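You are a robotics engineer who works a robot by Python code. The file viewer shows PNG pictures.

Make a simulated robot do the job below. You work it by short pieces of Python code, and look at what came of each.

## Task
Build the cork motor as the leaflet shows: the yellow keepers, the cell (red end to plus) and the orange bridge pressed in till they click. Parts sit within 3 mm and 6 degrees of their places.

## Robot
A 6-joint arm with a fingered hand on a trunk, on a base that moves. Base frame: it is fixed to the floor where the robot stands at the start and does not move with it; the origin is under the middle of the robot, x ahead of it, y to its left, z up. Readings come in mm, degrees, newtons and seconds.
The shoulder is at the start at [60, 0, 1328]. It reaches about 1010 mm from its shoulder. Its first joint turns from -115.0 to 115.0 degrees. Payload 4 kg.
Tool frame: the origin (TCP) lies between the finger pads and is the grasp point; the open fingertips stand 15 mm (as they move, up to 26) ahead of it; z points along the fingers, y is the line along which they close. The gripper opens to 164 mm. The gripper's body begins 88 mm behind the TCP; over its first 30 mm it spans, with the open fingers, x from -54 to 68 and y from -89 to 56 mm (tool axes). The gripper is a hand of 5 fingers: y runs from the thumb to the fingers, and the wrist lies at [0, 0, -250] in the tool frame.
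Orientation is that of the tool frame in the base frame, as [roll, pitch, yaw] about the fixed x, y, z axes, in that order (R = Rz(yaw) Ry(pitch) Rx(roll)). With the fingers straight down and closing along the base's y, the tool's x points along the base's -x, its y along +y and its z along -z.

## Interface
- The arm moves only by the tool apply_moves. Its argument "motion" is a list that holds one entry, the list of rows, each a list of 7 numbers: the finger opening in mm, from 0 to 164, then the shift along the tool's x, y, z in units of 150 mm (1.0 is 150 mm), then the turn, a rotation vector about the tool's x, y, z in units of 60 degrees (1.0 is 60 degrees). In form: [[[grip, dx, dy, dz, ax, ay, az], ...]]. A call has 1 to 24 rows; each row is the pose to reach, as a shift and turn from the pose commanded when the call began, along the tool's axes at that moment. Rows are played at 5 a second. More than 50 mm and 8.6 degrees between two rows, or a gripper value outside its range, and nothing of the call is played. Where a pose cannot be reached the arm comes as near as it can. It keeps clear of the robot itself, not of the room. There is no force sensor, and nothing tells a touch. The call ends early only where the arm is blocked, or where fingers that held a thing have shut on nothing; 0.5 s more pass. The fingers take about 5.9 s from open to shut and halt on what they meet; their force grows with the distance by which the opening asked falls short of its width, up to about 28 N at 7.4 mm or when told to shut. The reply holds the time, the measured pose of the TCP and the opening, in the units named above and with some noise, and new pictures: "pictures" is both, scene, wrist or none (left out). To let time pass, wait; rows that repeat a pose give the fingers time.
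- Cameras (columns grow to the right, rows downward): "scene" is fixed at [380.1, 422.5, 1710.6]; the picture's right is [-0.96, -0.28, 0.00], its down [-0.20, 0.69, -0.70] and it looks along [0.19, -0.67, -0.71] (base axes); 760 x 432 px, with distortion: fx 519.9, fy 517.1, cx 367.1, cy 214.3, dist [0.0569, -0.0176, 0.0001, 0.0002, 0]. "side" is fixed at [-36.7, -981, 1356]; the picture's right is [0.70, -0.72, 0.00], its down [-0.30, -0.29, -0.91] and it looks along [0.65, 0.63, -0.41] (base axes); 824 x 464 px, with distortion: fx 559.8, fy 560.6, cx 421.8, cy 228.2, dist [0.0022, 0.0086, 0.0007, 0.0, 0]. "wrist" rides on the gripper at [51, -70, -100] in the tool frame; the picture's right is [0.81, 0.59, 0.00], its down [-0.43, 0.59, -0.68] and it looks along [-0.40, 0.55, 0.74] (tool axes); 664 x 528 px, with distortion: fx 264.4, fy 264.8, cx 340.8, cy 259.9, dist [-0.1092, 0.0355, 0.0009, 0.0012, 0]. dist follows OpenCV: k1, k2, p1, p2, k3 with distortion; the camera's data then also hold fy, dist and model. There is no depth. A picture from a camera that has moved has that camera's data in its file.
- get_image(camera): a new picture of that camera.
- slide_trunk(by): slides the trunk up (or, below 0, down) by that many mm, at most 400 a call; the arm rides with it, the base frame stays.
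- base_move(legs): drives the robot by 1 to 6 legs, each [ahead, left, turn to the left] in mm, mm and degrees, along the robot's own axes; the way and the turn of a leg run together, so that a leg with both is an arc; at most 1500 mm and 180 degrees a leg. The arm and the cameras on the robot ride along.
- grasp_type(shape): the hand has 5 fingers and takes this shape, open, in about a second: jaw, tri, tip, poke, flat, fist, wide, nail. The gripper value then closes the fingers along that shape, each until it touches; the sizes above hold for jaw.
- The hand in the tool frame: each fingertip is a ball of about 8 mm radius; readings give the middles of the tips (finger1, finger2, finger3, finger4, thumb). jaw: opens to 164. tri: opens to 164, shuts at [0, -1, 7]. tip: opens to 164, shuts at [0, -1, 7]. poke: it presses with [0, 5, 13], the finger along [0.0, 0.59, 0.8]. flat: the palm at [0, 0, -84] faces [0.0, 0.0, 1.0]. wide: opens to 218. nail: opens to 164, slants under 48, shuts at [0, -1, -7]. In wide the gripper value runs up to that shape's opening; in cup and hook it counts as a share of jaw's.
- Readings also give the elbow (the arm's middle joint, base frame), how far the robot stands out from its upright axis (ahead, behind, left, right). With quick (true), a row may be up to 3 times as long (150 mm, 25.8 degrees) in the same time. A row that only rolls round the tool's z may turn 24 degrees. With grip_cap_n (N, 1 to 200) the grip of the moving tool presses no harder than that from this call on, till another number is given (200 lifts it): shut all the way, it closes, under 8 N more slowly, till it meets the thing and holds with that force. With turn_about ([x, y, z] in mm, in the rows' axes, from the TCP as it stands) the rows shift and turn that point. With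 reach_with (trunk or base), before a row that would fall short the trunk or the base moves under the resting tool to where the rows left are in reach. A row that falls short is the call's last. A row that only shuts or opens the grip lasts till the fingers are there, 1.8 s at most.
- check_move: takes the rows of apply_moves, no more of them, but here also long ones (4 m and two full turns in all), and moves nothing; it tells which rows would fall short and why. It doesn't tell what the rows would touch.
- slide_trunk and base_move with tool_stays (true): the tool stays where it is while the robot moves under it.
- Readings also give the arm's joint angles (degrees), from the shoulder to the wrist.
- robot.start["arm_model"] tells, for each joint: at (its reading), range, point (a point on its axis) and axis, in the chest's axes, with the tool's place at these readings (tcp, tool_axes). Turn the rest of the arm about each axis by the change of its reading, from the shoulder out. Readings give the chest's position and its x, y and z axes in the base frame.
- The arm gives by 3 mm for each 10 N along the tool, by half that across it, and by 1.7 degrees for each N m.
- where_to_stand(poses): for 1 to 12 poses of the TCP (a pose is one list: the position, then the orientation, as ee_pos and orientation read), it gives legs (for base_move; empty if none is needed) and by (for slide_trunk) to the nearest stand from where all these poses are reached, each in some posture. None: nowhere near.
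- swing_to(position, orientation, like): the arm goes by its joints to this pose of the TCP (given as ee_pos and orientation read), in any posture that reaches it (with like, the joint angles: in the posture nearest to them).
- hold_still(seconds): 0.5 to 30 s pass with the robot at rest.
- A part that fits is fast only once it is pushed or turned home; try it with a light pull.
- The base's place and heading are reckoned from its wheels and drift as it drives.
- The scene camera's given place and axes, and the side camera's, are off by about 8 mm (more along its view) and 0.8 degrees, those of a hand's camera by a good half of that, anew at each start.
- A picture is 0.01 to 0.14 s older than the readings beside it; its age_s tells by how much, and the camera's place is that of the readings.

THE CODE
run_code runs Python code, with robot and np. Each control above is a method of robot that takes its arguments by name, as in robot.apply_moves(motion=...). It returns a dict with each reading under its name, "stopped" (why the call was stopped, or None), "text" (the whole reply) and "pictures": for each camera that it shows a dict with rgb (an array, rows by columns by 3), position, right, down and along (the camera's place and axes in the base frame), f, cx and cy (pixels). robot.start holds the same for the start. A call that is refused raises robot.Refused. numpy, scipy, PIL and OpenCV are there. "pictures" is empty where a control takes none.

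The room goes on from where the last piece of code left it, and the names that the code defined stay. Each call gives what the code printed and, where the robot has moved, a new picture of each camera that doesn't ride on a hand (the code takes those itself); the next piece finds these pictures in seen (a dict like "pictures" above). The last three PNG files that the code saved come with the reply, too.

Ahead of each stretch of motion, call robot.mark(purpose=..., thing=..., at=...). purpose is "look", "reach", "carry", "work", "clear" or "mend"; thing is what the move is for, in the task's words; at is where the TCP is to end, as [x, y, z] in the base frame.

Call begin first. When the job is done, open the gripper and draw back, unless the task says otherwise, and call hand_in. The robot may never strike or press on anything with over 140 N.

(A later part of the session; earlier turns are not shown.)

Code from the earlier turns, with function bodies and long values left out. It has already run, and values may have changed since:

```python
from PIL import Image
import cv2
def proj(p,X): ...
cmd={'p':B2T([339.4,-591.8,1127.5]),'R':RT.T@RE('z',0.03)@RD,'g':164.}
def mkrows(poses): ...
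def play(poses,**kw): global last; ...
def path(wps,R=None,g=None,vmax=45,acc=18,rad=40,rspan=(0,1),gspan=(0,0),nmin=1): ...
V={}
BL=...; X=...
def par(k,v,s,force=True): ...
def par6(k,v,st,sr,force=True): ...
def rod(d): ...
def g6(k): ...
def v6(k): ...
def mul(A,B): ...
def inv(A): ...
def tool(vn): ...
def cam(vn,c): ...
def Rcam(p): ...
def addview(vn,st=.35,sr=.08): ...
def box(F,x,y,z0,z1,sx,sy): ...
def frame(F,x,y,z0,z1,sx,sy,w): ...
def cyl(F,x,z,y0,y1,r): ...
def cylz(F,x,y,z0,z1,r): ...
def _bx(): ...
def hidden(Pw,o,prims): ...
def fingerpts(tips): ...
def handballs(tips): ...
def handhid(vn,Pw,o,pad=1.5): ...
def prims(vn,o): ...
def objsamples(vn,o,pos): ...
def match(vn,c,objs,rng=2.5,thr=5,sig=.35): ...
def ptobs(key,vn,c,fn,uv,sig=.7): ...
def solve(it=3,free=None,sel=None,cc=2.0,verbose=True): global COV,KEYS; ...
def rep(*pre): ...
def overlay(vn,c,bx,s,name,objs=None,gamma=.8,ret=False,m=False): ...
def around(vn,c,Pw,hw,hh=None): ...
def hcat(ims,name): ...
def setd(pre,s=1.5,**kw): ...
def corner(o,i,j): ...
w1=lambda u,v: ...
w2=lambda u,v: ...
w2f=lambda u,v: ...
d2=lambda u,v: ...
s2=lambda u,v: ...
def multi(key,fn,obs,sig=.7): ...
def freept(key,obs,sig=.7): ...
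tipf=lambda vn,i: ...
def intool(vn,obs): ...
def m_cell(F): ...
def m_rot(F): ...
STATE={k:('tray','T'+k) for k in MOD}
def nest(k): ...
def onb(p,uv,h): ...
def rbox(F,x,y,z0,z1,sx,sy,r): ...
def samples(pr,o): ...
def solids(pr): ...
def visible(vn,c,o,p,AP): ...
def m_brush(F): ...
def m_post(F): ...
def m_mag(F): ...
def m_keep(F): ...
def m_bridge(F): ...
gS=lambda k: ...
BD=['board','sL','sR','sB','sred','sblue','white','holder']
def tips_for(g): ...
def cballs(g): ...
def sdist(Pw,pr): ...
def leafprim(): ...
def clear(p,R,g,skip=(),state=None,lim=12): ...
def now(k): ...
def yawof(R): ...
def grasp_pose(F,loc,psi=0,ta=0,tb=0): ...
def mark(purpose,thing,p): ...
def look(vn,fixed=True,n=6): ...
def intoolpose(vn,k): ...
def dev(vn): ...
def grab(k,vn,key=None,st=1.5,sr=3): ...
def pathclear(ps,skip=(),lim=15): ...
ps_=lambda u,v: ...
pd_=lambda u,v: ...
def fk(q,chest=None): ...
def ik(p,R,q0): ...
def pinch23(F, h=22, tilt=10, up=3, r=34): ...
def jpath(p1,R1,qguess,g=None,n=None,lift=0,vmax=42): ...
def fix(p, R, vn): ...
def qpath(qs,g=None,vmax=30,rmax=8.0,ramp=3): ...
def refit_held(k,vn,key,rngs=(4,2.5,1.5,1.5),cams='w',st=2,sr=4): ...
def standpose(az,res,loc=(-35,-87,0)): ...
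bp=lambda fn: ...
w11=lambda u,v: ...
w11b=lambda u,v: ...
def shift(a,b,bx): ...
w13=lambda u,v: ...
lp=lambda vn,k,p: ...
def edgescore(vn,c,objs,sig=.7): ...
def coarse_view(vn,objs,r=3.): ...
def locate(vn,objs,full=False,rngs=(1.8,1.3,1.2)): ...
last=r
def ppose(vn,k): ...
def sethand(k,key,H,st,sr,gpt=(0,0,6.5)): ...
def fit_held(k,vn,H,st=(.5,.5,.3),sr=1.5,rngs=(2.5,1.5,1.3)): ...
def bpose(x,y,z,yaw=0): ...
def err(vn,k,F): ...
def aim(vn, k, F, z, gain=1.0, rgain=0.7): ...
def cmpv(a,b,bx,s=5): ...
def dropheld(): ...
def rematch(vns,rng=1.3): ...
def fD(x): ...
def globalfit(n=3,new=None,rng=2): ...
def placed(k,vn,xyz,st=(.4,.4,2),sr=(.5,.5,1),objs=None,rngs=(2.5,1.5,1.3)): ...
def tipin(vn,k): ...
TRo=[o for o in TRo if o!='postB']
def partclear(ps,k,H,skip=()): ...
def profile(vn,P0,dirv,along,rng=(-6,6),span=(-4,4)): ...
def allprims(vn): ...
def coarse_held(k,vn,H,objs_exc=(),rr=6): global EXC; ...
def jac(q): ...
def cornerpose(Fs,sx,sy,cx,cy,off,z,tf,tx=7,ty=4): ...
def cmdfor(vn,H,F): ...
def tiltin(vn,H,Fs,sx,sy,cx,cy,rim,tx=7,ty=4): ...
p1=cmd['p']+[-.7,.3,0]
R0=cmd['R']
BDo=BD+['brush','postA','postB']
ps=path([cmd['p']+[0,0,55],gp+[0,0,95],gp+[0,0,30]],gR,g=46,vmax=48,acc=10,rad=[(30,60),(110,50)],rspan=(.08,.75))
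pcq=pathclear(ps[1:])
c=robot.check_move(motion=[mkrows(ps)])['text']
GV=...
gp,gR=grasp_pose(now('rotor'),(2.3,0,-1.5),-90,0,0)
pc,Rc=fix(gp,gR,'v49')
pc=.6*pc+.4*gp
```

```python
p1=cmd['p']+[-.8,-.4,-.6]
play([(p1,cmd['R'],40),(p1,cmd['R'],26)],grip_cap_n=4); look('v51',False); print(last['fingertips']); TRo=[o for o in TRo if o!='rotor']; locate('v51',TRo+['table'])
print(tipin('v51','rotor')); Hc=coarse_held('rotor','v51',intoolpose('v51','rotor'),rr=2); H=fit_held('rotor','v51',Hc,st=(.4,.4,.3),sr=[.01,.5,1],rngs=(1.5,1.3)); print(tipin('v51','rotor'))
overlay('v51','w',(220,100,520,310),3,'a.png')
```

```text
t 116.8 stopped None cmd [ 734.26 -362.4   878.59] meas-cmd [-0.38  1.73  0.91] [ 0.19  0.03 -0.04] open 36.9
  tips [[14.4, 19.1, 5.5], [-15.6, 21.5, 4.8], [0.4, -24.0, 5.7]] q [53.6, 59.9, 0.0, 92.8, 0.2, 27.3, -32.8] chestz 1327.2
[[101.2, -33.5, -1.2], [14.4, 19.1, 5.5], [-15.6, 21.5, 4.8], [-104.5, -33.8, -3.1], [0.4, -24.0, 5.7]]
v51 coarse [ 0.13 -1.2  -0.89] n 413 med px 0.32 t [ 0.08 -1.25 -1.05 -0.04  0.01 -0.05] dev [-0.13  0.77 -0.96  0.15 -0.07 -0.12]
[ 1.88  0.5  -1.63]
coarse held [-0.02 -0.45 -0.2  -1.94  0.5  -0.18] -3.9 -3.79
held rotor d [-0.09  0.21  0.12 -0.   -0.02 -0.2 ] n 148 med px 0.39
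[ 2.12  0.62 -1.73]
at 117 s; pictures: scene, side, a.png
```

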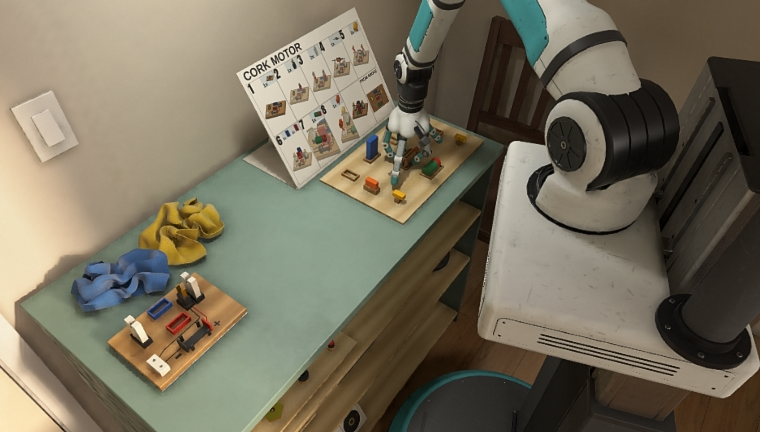

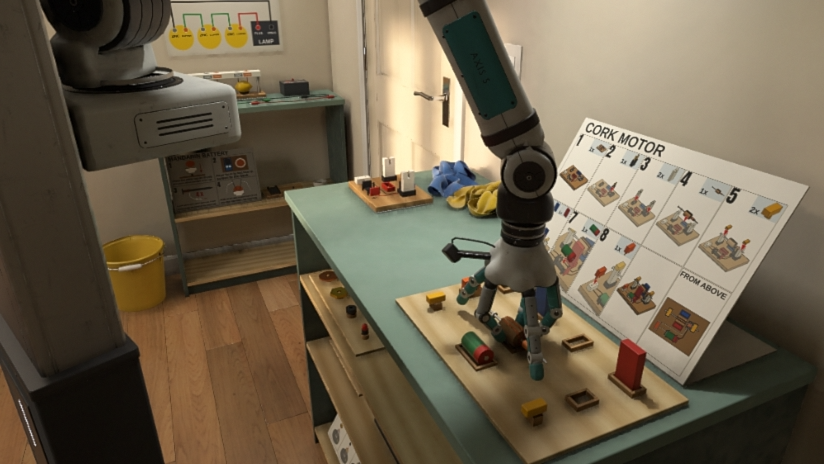

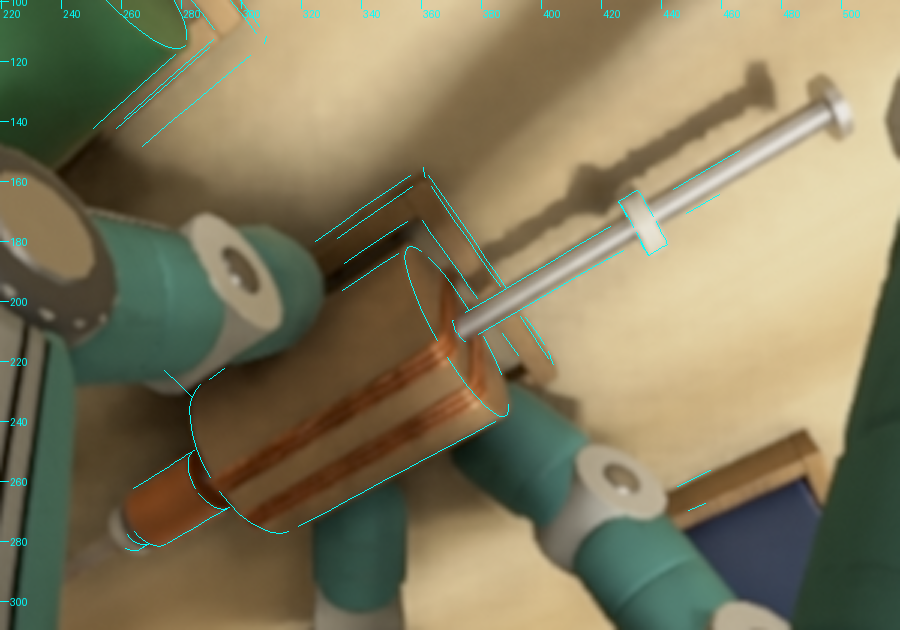

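```python
r=robot.hold_still(seconds=0.6); print(r['t'],r['opening'],r['fingertips']); last=r
look('v52',False); hcat([cmpv('v51','v52',(220,100,520,330),3)],'a.png')
```

```text
117.4 35.0 [[97.6, -32.1, 0.3], [12.8, 18.5, 6.0], [-13.2, 19.8, 5.9], [-103.3, -34.5, -2.5], [-0.3, -22.8, 5.9]]
at 117 s; pictures: scene, side, a.png
```

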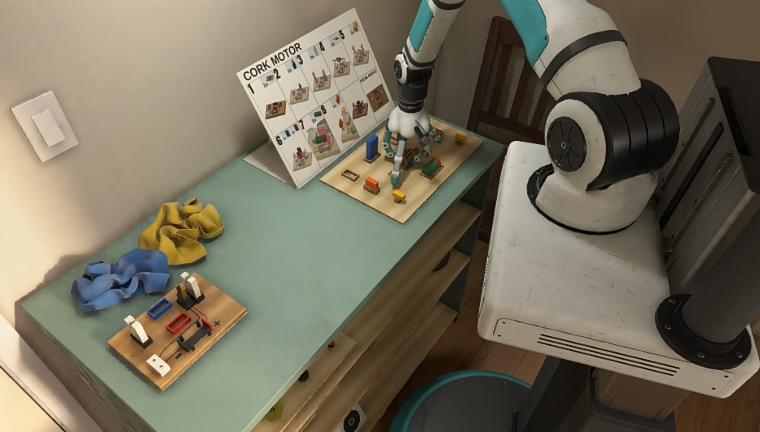

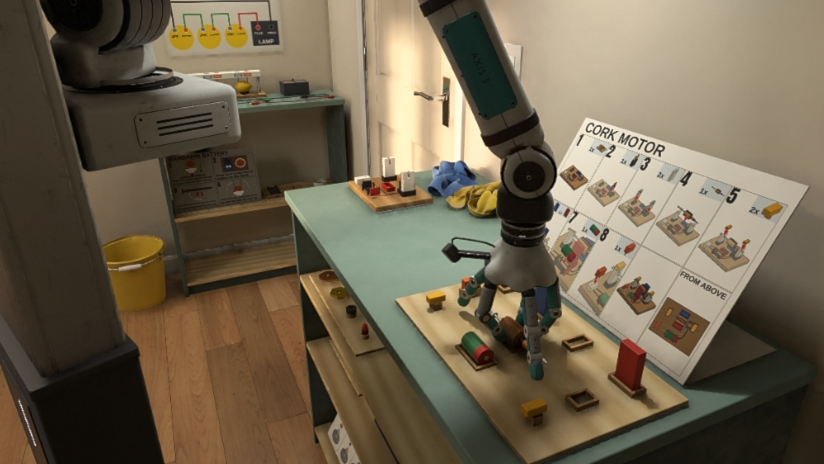

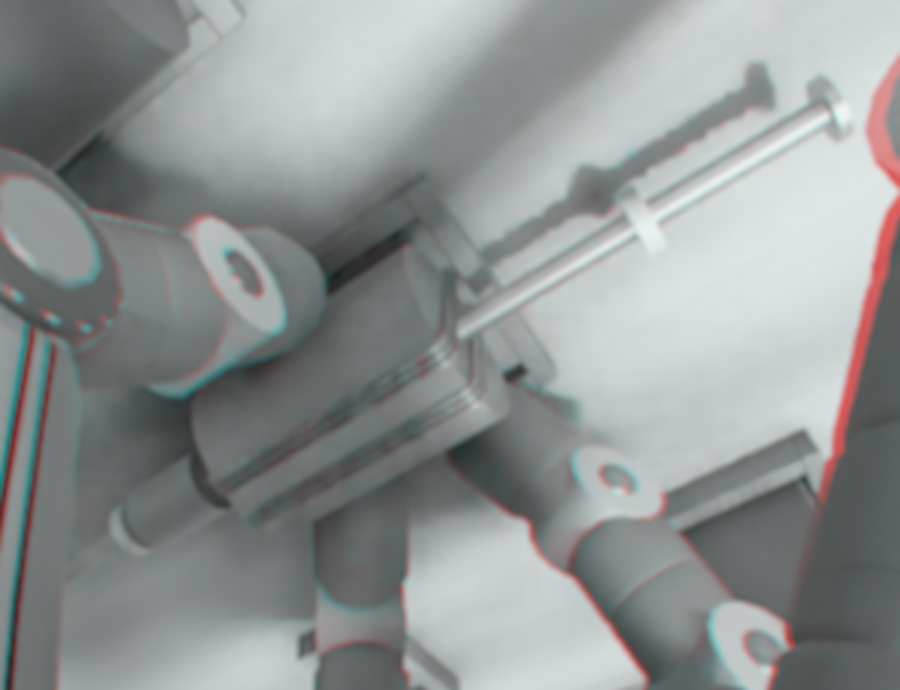

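```python
def rotframe(z):
    a=mul(now('postA'),(np.array([0,0,55.]),np.eye(3)))[0]; b=mul(now('postB'),(np.array([0,0,55.]),np.eye(3)))[0]; y=(b-a)/np.linalg.norm(b-a); zz=g6('board')[1][:,2]; x=np.cross(y,zz); x/=np.linalg.norm(x)
    return (a+b)/2+zz*(z-55),np.c_[x,y,np.cross(x,y)]
def unspin(H):
    y=H[1][:,1]; x=np.cross(y,[0,0,-1.]); x/=np.linalg.norm(x); return H[0],np.c_[x,y,np.cross(x,y)]
H=unspin(H); ph,RT_=mul(rotframe(74),inv(H)); zt=ph[2]+22
ps=path([[*cmd['p'][:2],zt-10],[*ph[:2],zt],ph],RT_,vmax=48,acc=8,rad=[(50,70),(40,20)],rspan=(.1,.6)); pq=partclear(ps,'rotor',H); print(len(ps),pathclear(ps[1:],('rotor',)),pq)
c=robot.check_move(motion=[mkrows(ps)])['text']; print(c[:30])
if c.startswith('every') and all(d>6 for o,(d,i) in pq.items()):
    mark('carry','cork rotor',ph-[0,0,22]); play(ps); look('v53',False); H=coarse_held('rotor','v53',H,rr=3); sethand('rotor','Htmp',H,1,1); locate('v53',BDo)
    H=unspin(fit_held('rotor','v53',H,st=.3,sr=[.01,.5,1],rngs=(1.5,1.3))); print(err('v53','rotor',rotframe(0)))
    hcat([overlay('v53','w',(220,100,530,330),4.3,None,ret=True)],'a.png')
```

```text
22 {} {'postA': (7.6, 21), 'brush': (14.9, 21), 'postB': (7.6, 21)}
every row is in reach
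fingerti
t 122.9 stopped None cmd [835.14 302.24 946.97] meas-cmd [ 1.85  0.06 -0.67] [ 0.18  0.33 -0.16] open 34.1
  tips [[12.8, 18.5, 6.0], [-15.1, 19.6, 6.1], [-0.3, -22.8, 5.9]] q [-12.8, 65.3, 0.0, 66.6, 0.1, 47.9, 33.8] chestz 1327.9
coarse held [-0.21 -0.18  1.08 -0.13  1.08 -1.02] -5.16 -4.44
v53 coarse [-0.53  0.4  -0.61] n 578 med px 0.29 t [-0.64  0.33 -0.18  0.04 -0.08 -0.08] dev [ 1.06  0.67 -0.38  0.2   0.16 -0.28]
held rotor d [ 0.04  0.03 -0.25  0.   -0.06  0.07] n 154 med px 0.33
[ 0.89  0.47 72.78  1.22  0.03  0.67]
at 123 s; pictures: scene, side, a.png
```

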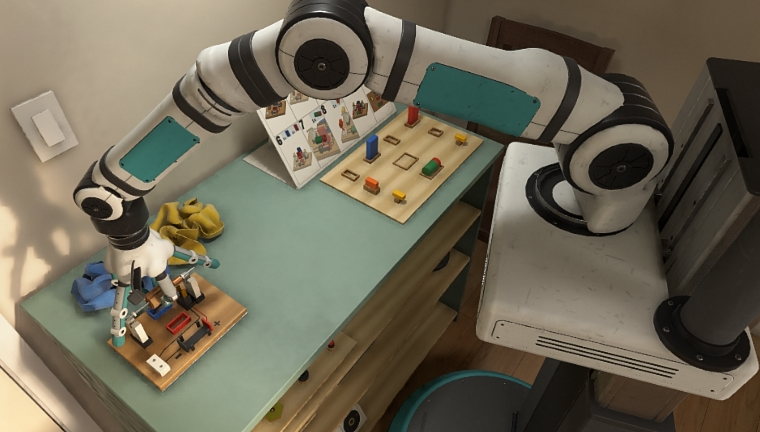

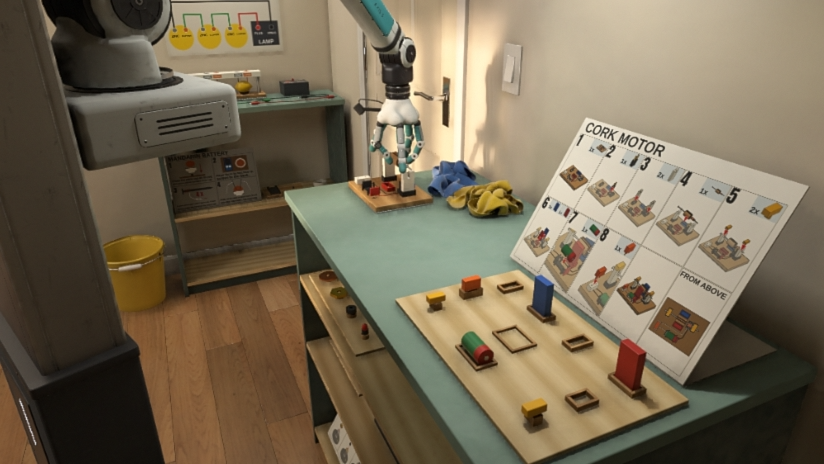

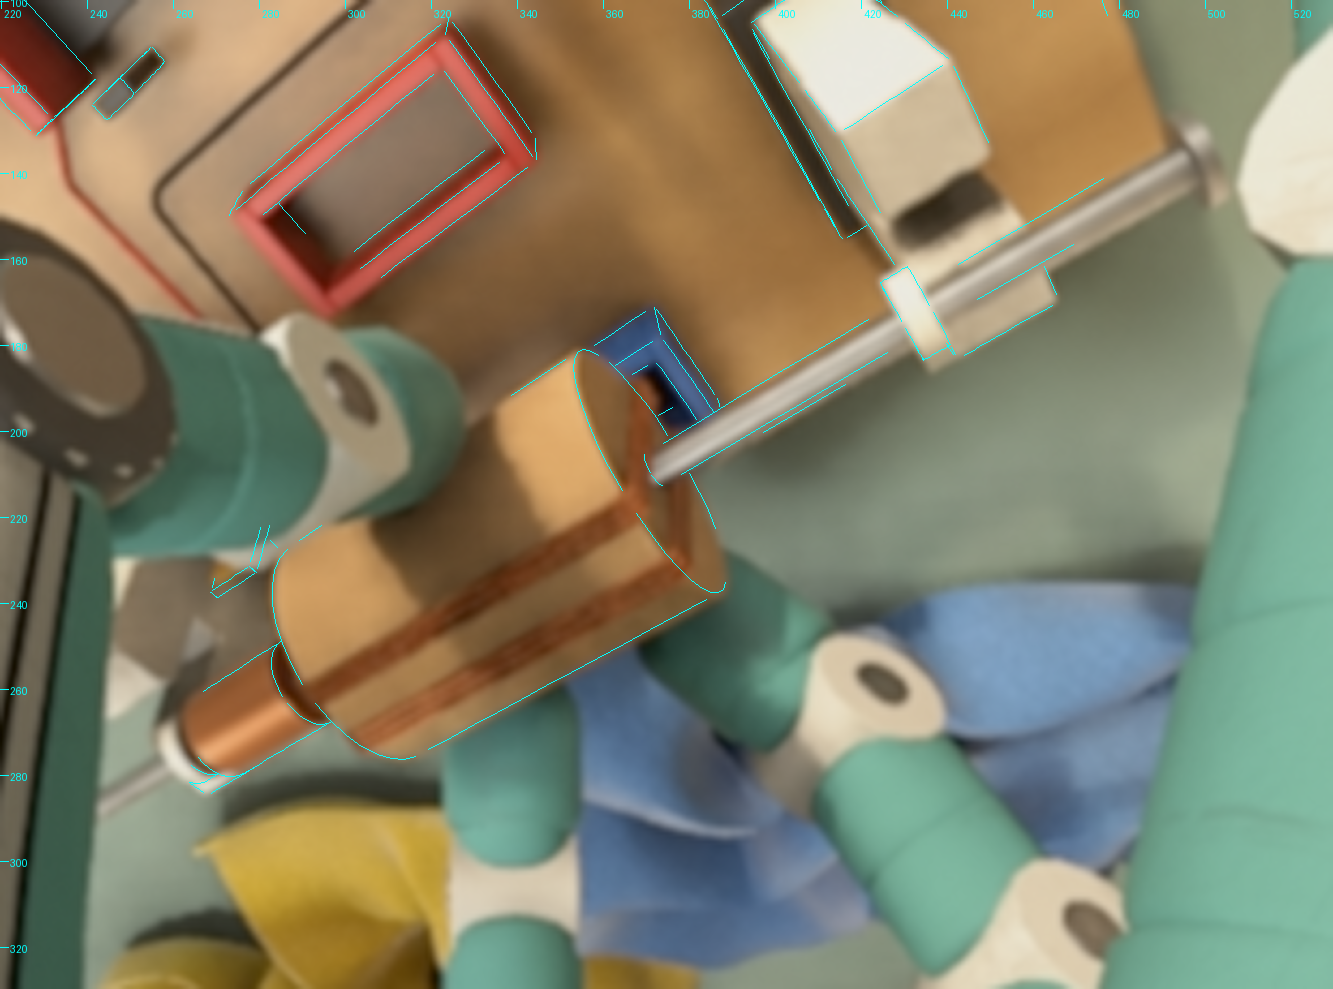

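```python
pc,Rc=aim('v53','rotor',rotframe(0),69,rgain=.6)
play([(pc-[0,0,z],Rc,26) for z in (0,2,4,6)]); look('v54',False); locate('v54',BDo); H=unspin(fit_held('rotor','v54',H,st=.3,sr=[.01,.5,.5],rngs=(1.8,1.3))); print(err('v54','rotor',rotframe(0)))
hcat([overlay('v54','w',(230,120,500,310),3.3,None,ret=True),cmpv('v53','v54',(230,120,500,310),1.8)],'a.png')
```

```text
t 124.0 stopped None cmd [834.27 301.84 937.17] meas-cmd [ 0.54  0.3  -0.67] [-0.09  0.26  0.14] open 34.1
  tips [[12.8, 18.5, 6.0], [-15.1, 19.6, 6.1], [-0.3, -22.8, 5.9]] q [-13.1, 66.6, 0.0, 65.7, -1.2, 48.2, 35.0] chestz 1327.9
v54 coarse [-0.31  0.24  1.28] n 661 med px 0.34 t [-0.16  0.2   0.52 -0.09  0.   -0.04] dev [ 0.32  0.33 -0.17 -0.26  0.21  0.06]
held rotor d [ 0.01 -0.05  0.06 -0.   -0.03 -0.01] n 149 med px 0.4
[-0.81 -0.41 63.16 -0.    0.21  0.62]
at 124 s; pictures: scene, side, a.png
```

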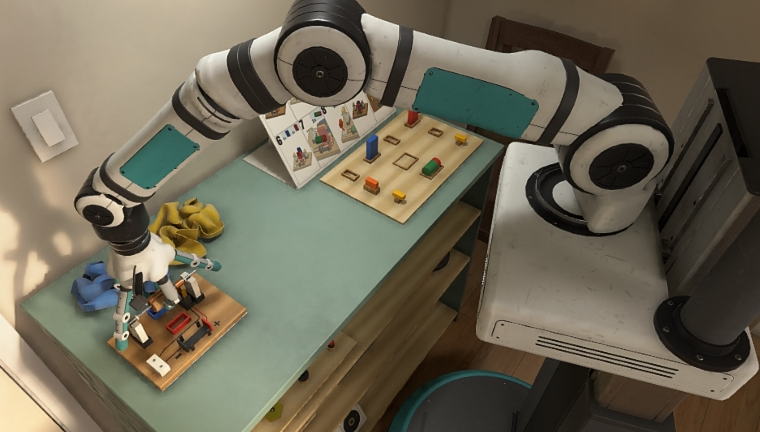

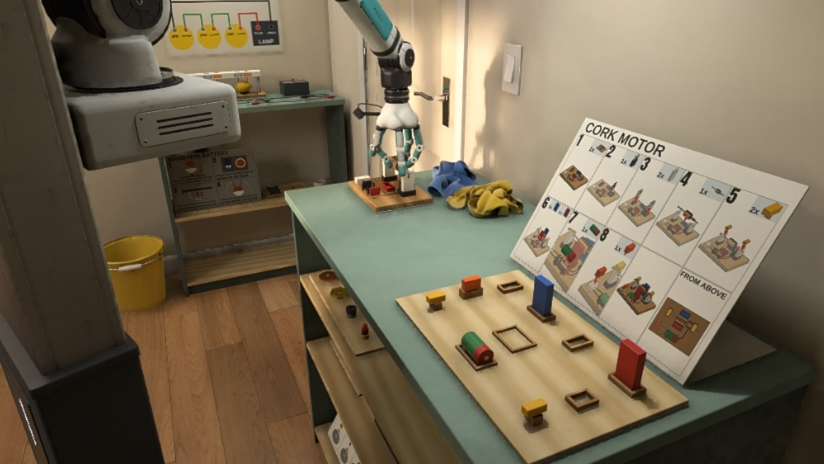

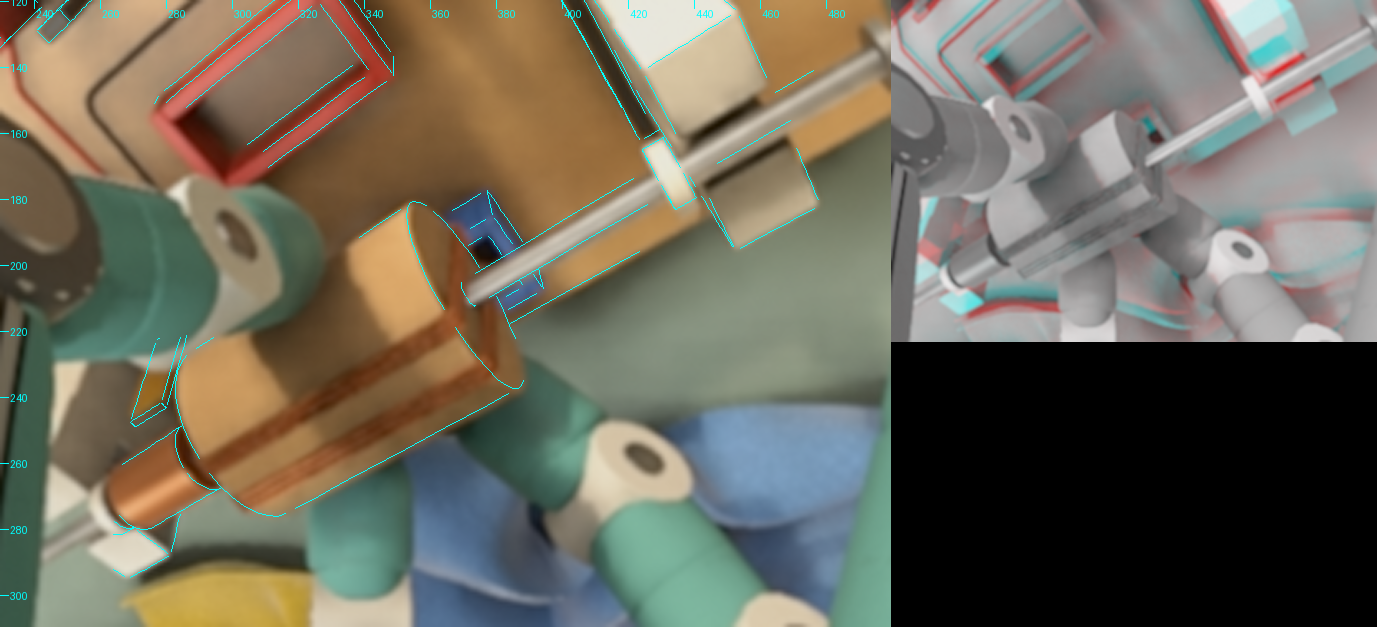

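```python
pc,Rc=aim('v54','rotor',rotframe(0),62,gain=.85,rgain=.7)
play([(pc-[0,0,z],Rc,26) for z in (0,2,4.5,7,9)]); look('v55',True); locate('v55',BDo); H=unspin(fit_held('rotor','v55',H,st=.3,sr=[.01,.5,.5],rngs=(1.8,1.3))); print(err('v55','rotor',rotframe(0)))
hcat([overlay('v55','w',(230,120,500,310),3.3,None,ret=True),cmpv('v54','v55',(230,120,500,310),1.8)],'a.png')
V['v55']['state']['postA']=STATE['postA']; overlay('v55','d',(375,140,425,200),12,'b.png',objs=['rotor','postA'])
```

```text
t 125.3 stopped None cmd [834.96 302.18 927.02] meas-cmd [ 0.24 -0.21  0.18] [ 0.1  -0.1   0.08] open 33.8
  tips [[14.4, 18.3, 5.9], [-15.0, 19.6, 7.7], [-0.3, -22.8, 5.9]] q [-13.1, 67.5, 0.0, 65.4, -1.2, 47.1, 35.6] chestz 1327.9
v55 coarse [0.35 0.11 0.21] n 680 med px 0.33 t [ 0.36  0.26  0.49 -0.06 -0.01 -0.09] dev [ 0.18  0.27  0.82 -0.01 -0.09 -0.04]
held rotor d [ 0.17  0.02  0.11 -0.    0.4  -0.39] n 142 med px 0.38
[-0.24  0.02 53.86  0.65 -0.24  0.48]
at 125 s; pictures: scene, side, a.png, b.png
```

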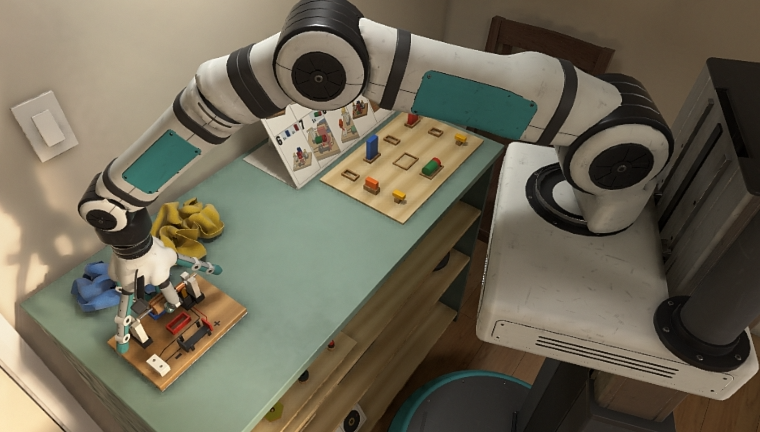

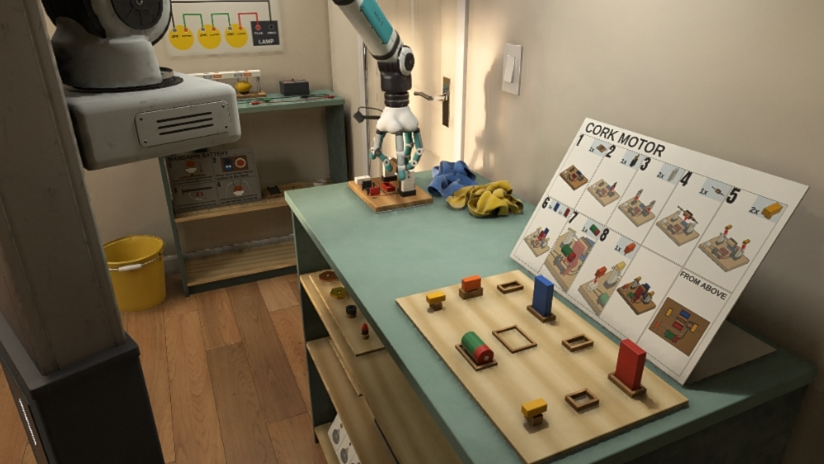

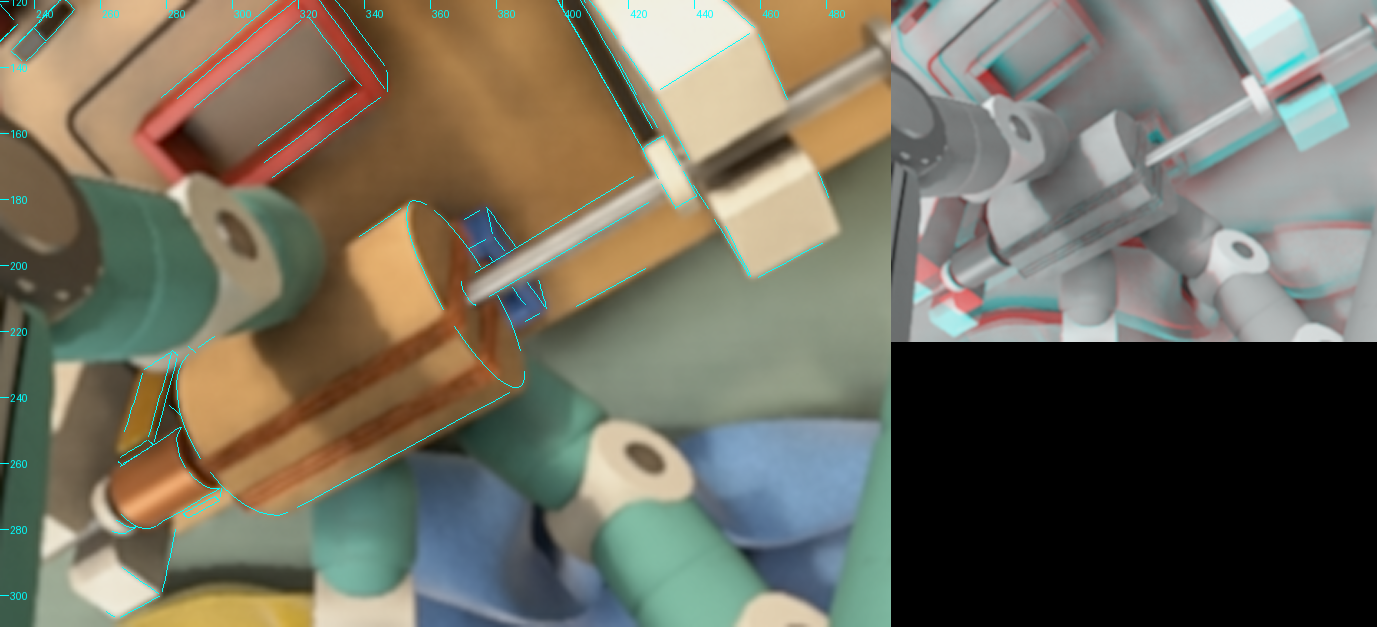

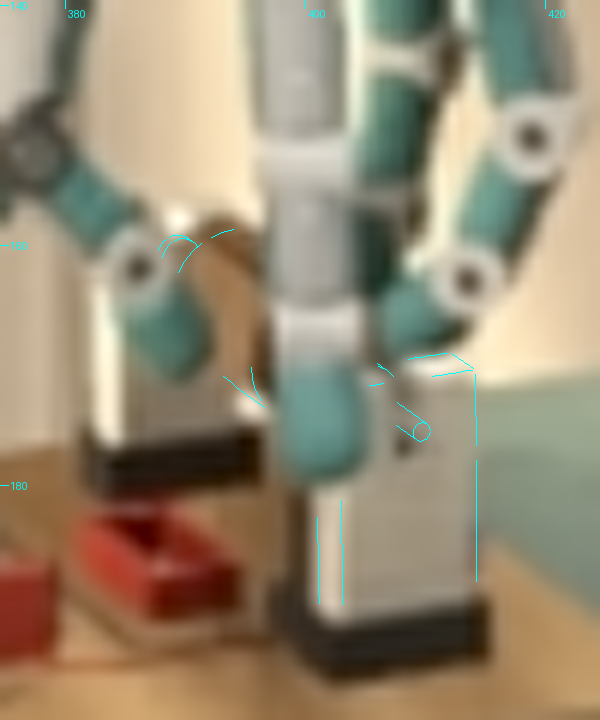

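```python
p1=cmd['p']+[.2,0,0]; R0=cmd['R']
play([(p1-[0,0,2],R0,26),(p1-[0,0,4],R0,26)]); mark('clear','cork rotor',cmd['p']); play([(cmd['p'],R0,46)])
yc=(X['BpostA.y']+X['BpostB.y'])/2
placed('rotor','v56',(gS('ax'),yc,48.5),st=(.3,.6,3),sr=(1,0,.3),rngs=(4,3,2,1.5,1.3)); overlay('v56','w',(230,100,510,320),4,'a.png')
```

```text
t 126.0 stopped None cmd [835.16 302.18 923.02] meas-cmd [0.65 0.44 0.78] [-0.   -0.1   0.08] open 33.7
  tips [[14.4, 18.3, 5.9], [-15.0, 19.6, 7.7], [-0.3, -22.8, 5.9]] q [-13.2, 68.0, 0.0, 65.0, -1.2, 47.0, 35.6] chestz 1327.9
t 127.5 stopped None cmd [835.16 302.18 923.02] meas-cmd [0.78 0.38 1.18] [ 0.1  -0.1   0.08] open 46.9
  tips [[17.7, 24.7, 5.9], [-17.4, 24.8, 6.7], [-0.7, -31.8, 6.1]] q [-13.2, 68.0, 0.0, 65.1, -1.2, 47.0, 35.6] chestz 1327.9
v56 coarse [-0.67  0.12  1.08] n 670 med px 0.33 t [-0.56  0.01  0.78 -0.08  0.02 -0.06] dev [ 0.04  0.83  1.67 -0.01 -0.06  0.02]
Brotor x=25.61(0.06) y=1.93(0.04) z=48.40(0.09) rx=-0.10(0.11) rz=0.11(0.07)
at 127 s; pictures: scene, side, a.png
```

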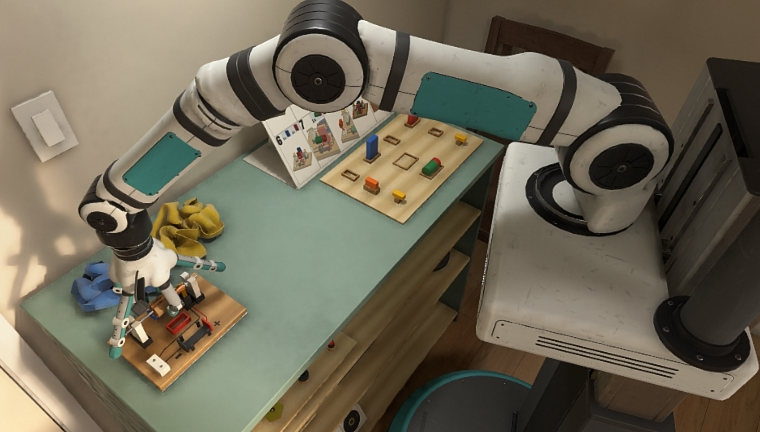

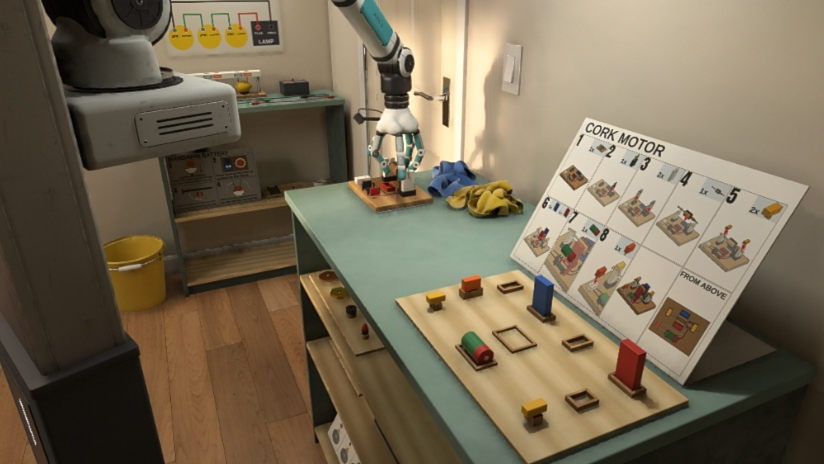

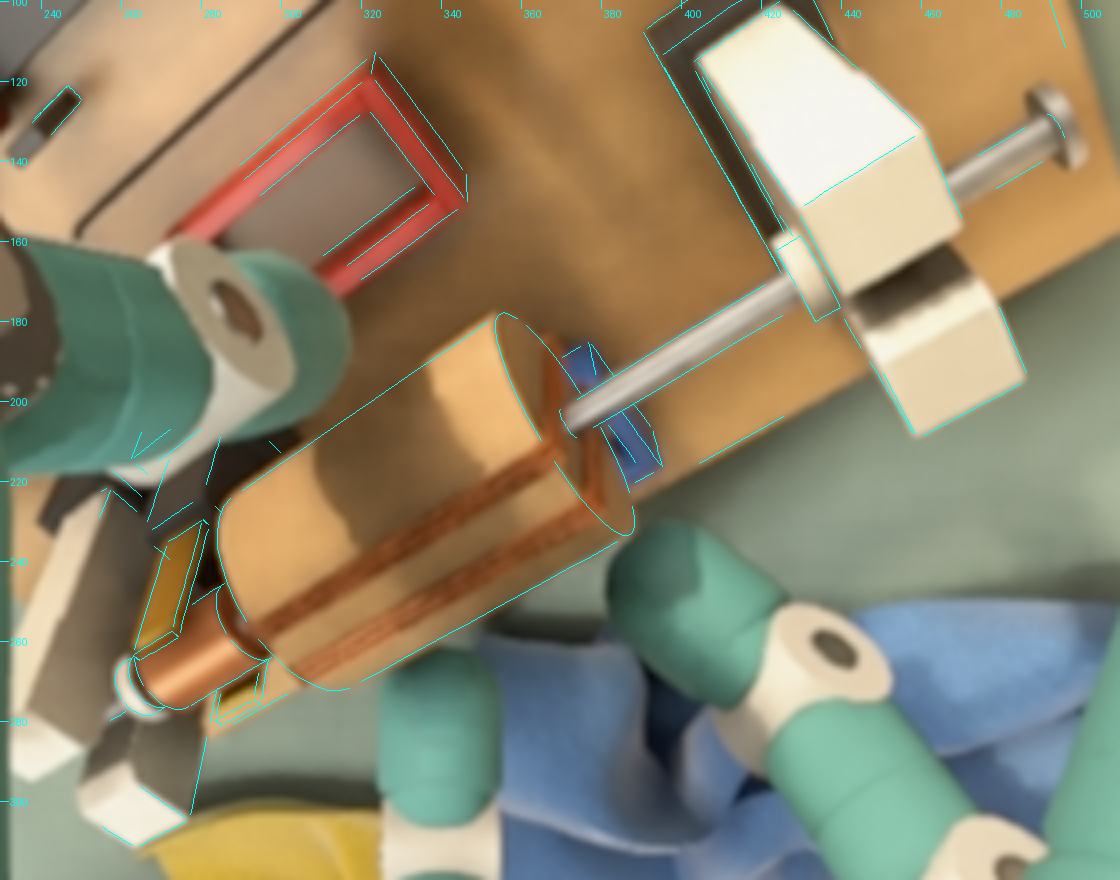

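```python
GV+=['v53','v56']; BDo=BD+['brush','postA','postB','rotor']; globalfit(2); rep('BpostA','BpostB','Brotor','dpost','dkeep','Tk1','Tk2','dnest')
Lp=leafprim(); 
def leafview(p,u0,u1,v0,v1,s=5):
    U,W=np.meshgrid(np.arange(u0,u1,1/s),np.arange(v0,v1,1/s)); Pw=Lp[1]+(Lp[3][0]-U.ravel())[:,None]*Lp[2][:,0]+(W.ravel()-Lp[3][1])[:,None]*Lp[2][:,1]
    m=proj(p,Pw).reshape(U.shape+(2,)).astype(np.float32); return Image.fromarray(np.clip(cv2.remap(p['f32'].astype(np.float32),m,None,cv2.INTER_CUBIC),0,255).astype(np.uint8))
hcat([leafview(cam('v0','d'),325,420,35,165,6),leafview(cam('v0','d'),165,260,170,300,6)],'a.png')
```

```text
BpostA x=25.95(0.05) y=-59.36(0.09) rz=0.19(0.25)
BpostB x=25.70(0.06) y=61.24(0.06) rz=-0.14(0.07)
Brotor x=25.61(0.08) y=1.84(0.07) z=47.99(0.15) rx=-0.07(0.12) rz=0.02(0.07)
dpost sx=30.10(0.03) sy=12.24(0.02) h=62.02(0.08) sw=5.09(0.20) sd=17.22(0.82) r=0.65(0.06)
dkeep sx=29.66(0.10) sy=13.87(0.16) h=11.20(0.17) tx=4.50(0.00) ty=10.00(0.00) th=7.00(0.00) r=1.29(0.28)
Tk1 x=-74.39(0.81) y=140.09(0.34) z=13.91(0.29) rz=0.01(0.49)
Tk2 x=-79.69(0.08) y=-140.01(0.10) z=13.83(0.12) rz=0.24(0.20)
dnest w=3.90(0.02) h=7.49(0.05) cl=1.22(0.03) hc=4.62(0.07) hk=13.22(0.13) kx=13.85(0.10) ky=19.33(0.21) hb=12.88(0.35) bx=37.60(0.82) by=15.52(0.57)
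at 127 s; pictures: a.png
```

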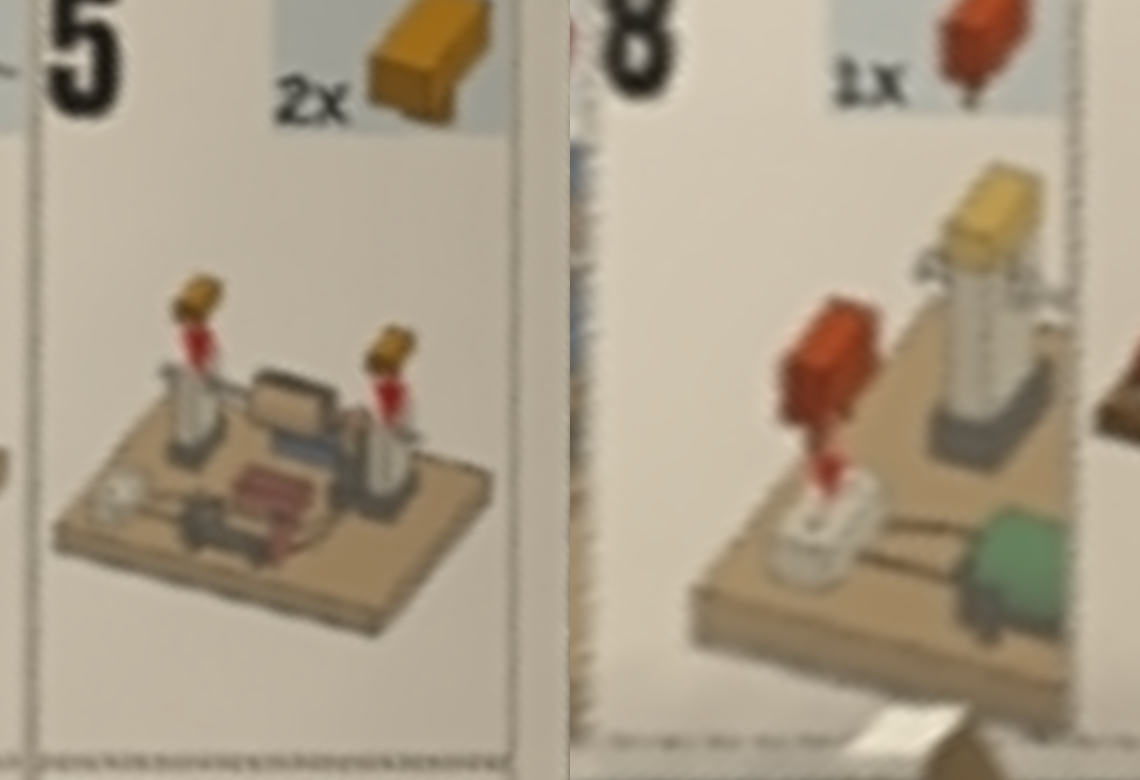

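```python
gp,gR=grasp_pose(now('k1'),(0,-1.2,5.6),-180,0,0); print(gp,clear(gp,gR,28,lim=20),clear(gp,gR,12))
ps=path([cmd['p']+[0,0,55],gp+[0,0,85],gp+[0,0,4]],gR,g=28,vmax=48,acc=9,rad=[(30,60),(100,55)],rspan=(.1,.75),gspan=(.12,.3))
pcq=pathclear(ps[1:]); print(len(ps),pcq); c=robot.check_move(motion=[mkrows(ps)])['text']; print(c[:30])
if c.startswith('every') and min([x[0] for x in pcq.values()]+[99])>3:
    mark('reach','yellow keeper',gp); play(ps); look('v57',False); locate('v57',TRo+['table']); GV+=['v57']; globalfit(3,'v57',2.5); rep('dkeep','Tk1','Nk1'); print(tipin('v57','k1'))
    overlay('v57','w',(260,110,500,320),4,'a.png')
```

```text
[ 669.1  -232.51  884.28] [('k1', 3.6, (1, 2)), ('bridge', 16.1, (0, 'k2')), ('tray', 11.0, (1, 2)), ('nk1', 4.1, (2, 2)), ('table', 18.3, (2, 2))] [('k1', -2.9, (1, 2)), ('tray', 11.0, (1, 2)), ('nk1', -1.5, (2, 2))]
22 {'rotor': (8.0, (2, 2), 0), 'k1': (3.6, (1, 2), 20), 'nk1': (6.5, (2, 2), 20), 'tray': (15.0, (1, 2), 20)}
every row is in reach
fingerti
t 133.0 stopped None cmd [ 669.1  -232.51  888.28] meas-cmd [-0.99 -0.1   0.22] [-0.   -0.1   0.23] open 29.1
  tips [[12.7, 18.0, 5.7], [-13.5, 17.1, 7.1], [0.0, -21.7, 5.7]] q [43.8, 49.9, 0.0, 117.0, 0.2, 13.0, 66.6] chestz 1327.7
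v57 coarse [0.34 0.49 1.08] n 245 med px 0.32 t [ 0.57 -0.11  0.27 -0.    0.26 -0.13] dev [-0.55  0.08  0.89 -0.02  0.24  0.03]
dkeep sx=29.63(0.10) sy=13.71(0.16) h=10.95(0.16) tx=4.50(0.00) ty=10.00(0.00) th=7.00(0.00) r=0.88(0.28)
Tk1 x=-74.64(0.16) y=140.44(0.13) z=13.90(0.19) rz=-0.17(0.30)
Nk1 x=-75.00(0.18) y=140.22(0.29)
[-0.66 -1.45 10.91]
at 133 s; pictures: scene, side, a.png
```

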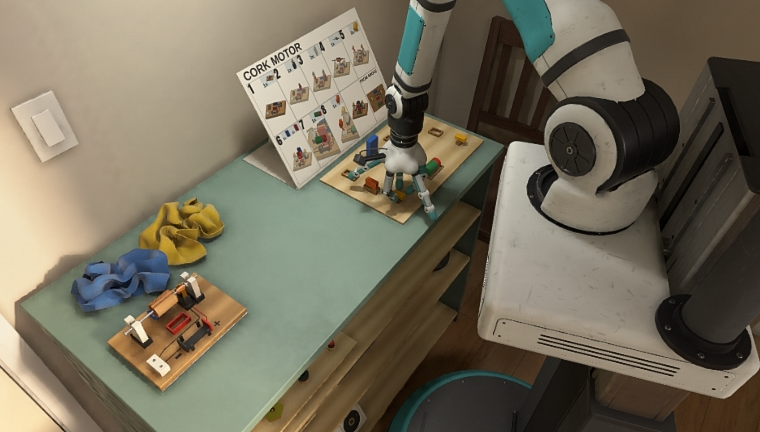

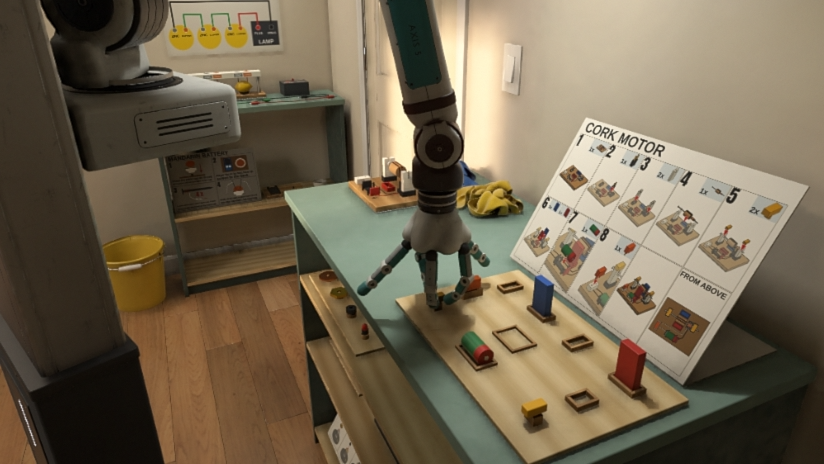

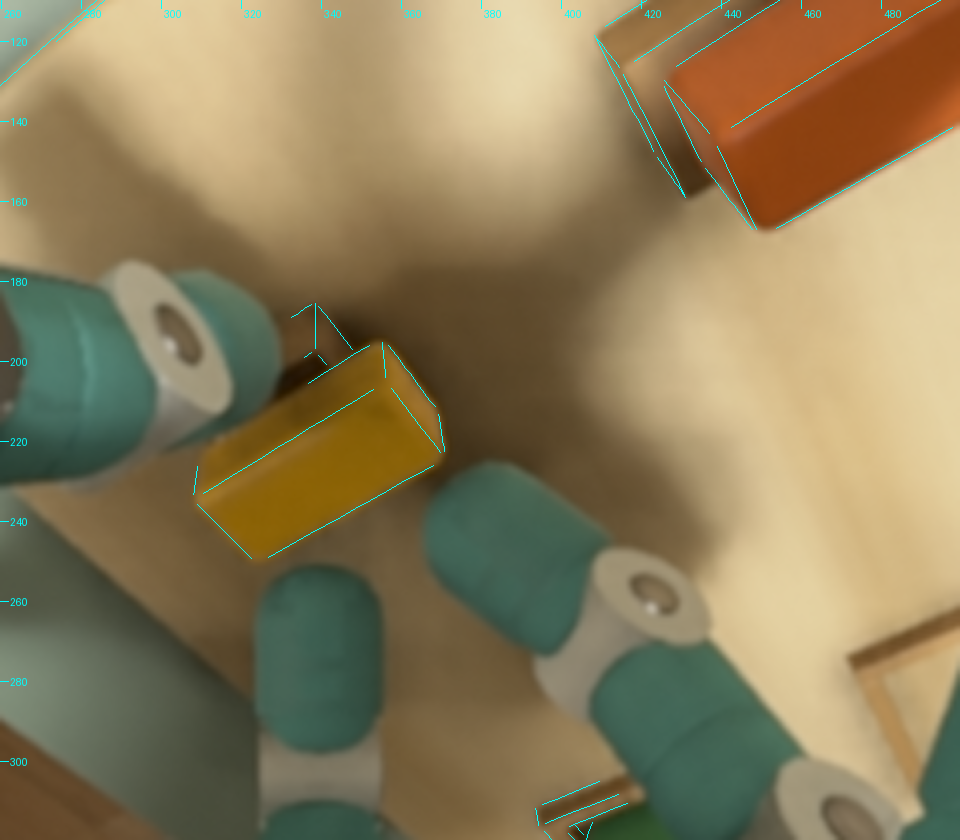

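```python
p1=cmd['p']+[.5,.3,-4.4]; R0=cmd['R']
play([(p1+[0,0,2],R0,24),(p1,R0,22),(p1,R0,10.5),(p1,R0,10.5)],grip_cap_n=3); look('v58',False); print(last['fingertips']); TRo=[o for o in TRo if o!='k1']; locate('v58',TRo+['table'])
print(tipin('v58','k1')); H=fit_held('k1','v58',intoolpose('v58','k1'),st=(.5,.6,.25)); print(tipin('v58','k1'))
overlay('v58','w',(280,160,410,280),5,'a.png')
```

```text
t 135.0 stopped None cmd [ 669.6  -232.21  883.88] meas-cmd [-1.51  0.23 -0.08] [ 0.   -0.    0.23] open 15.6
  tips [[8.7, 12.4, 6.7], [-9.0, 12.0, 5.8], [0.5, -15.5, 6.0]] q [43.8, 50.8, 0.0, 116.5, 0.1, 12.6, 66.7] chestz 1327.7
[[102.8, -33.6, -2.4], [8.7, 12.4, 6.7], [-9.0, 12.0, 5.8], [-106.1, -34.2, -4.7], [0.5, -15.5, 6.0]]
v58 coarse [-0.26 -0.35  0.41] n 182 med px 0.21 t [-0.23 -0.39  0.14  0.01 -0.01 -0.07] dev [-1.05  0.16 -0.01 -0.04  0.01  0.11]
[-0.34 -1.11  5.64]
held k1 d [-0.29 -0.04 -0.37 -1.23 -1.63  0.28] n 56 med px 0.39
[-0.04 -1.14  5.27]
at 135 s; pictures: scene, side, a.png
```

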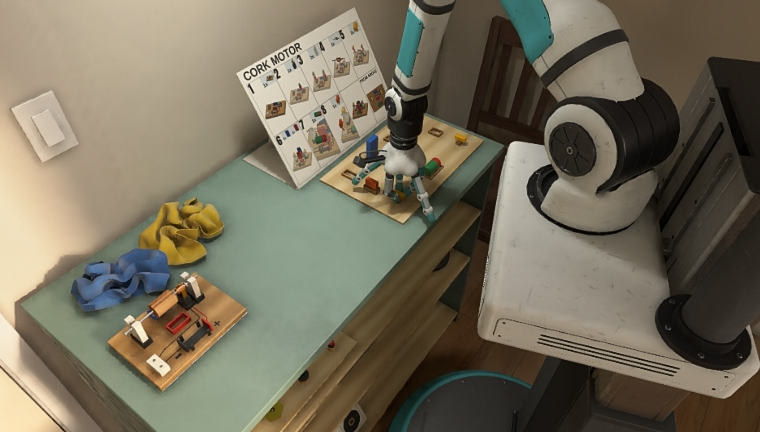

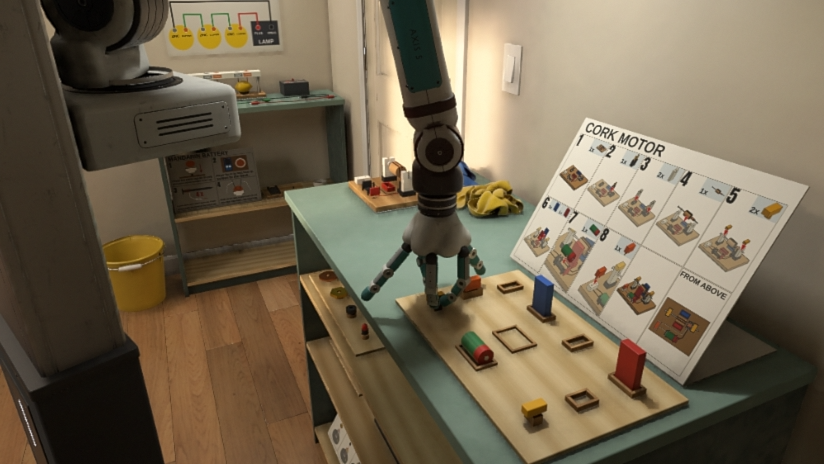

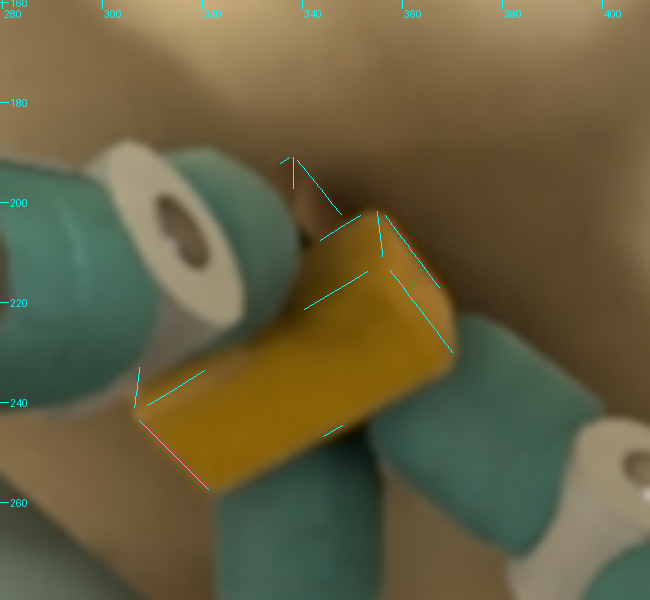

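```python
p1=cmd['p'].copy(); mark('carry','yellow keeper',bpose(gS('ax'),gS('yR'),75)[0])
play([(p1+[0,0,z],R0,10.5) for z in (.6,1.4,3,6,11,17,23,27)]); look('v59',True); print(last['fingertips'])
Hc=coarse_held('k1','v59',H,rr=8); H=fit_held('k1','v59',Hc,st=.3,sr=1.5,rngs=(1.5,1.3)); print(tipin('v59','k1'))
hcat([overlay('v59','w',(280,160,410,280),4,None,ret=True),overlay('v59','d',around('v59','d',cmd['p']-[0,0,10],24),10,None,ret=True,gamma=.6),overlay('v59','s',around('v59','s',cmd['p']-[0,0,10],18,24),10,None,ret=True,gamma=.6)],'a.png')
```

```text
t 136.9 stopped None cmd [ 669.6  -232.21  910.88] meas-cmd [ 0.58  0.36 -0.08] [ 0.   -0.    0.23] open 15.7
  tips [[8.7, 12.4, 6.7], [-9.0, 12.0, 5.8], [0.5, -15.5, 6.0]] q [43.8, 46.6, 0.0, 118.3, 0.2, 15.0, 66.6] chestz 1327.7
[[102.2, -34.1, -2.0], [8.7, 12.4, 6.7], [-9.0, 12.0, 5.8], [-102.2, -32.6, -1.8], [0.5, -15.5, 6.0]]
coarse held [ 0.74 -0.25 -0.74 -3.93 -7.99  3.87] -4.02 -3.82
held k1 d [-0.13 -0.19 -0.07 -0.1   0.51 -0.14] n 37 med px 0.46
[-0.47 -1.55  4.34]
at 137 s; pictures: scene, side, a.png
```

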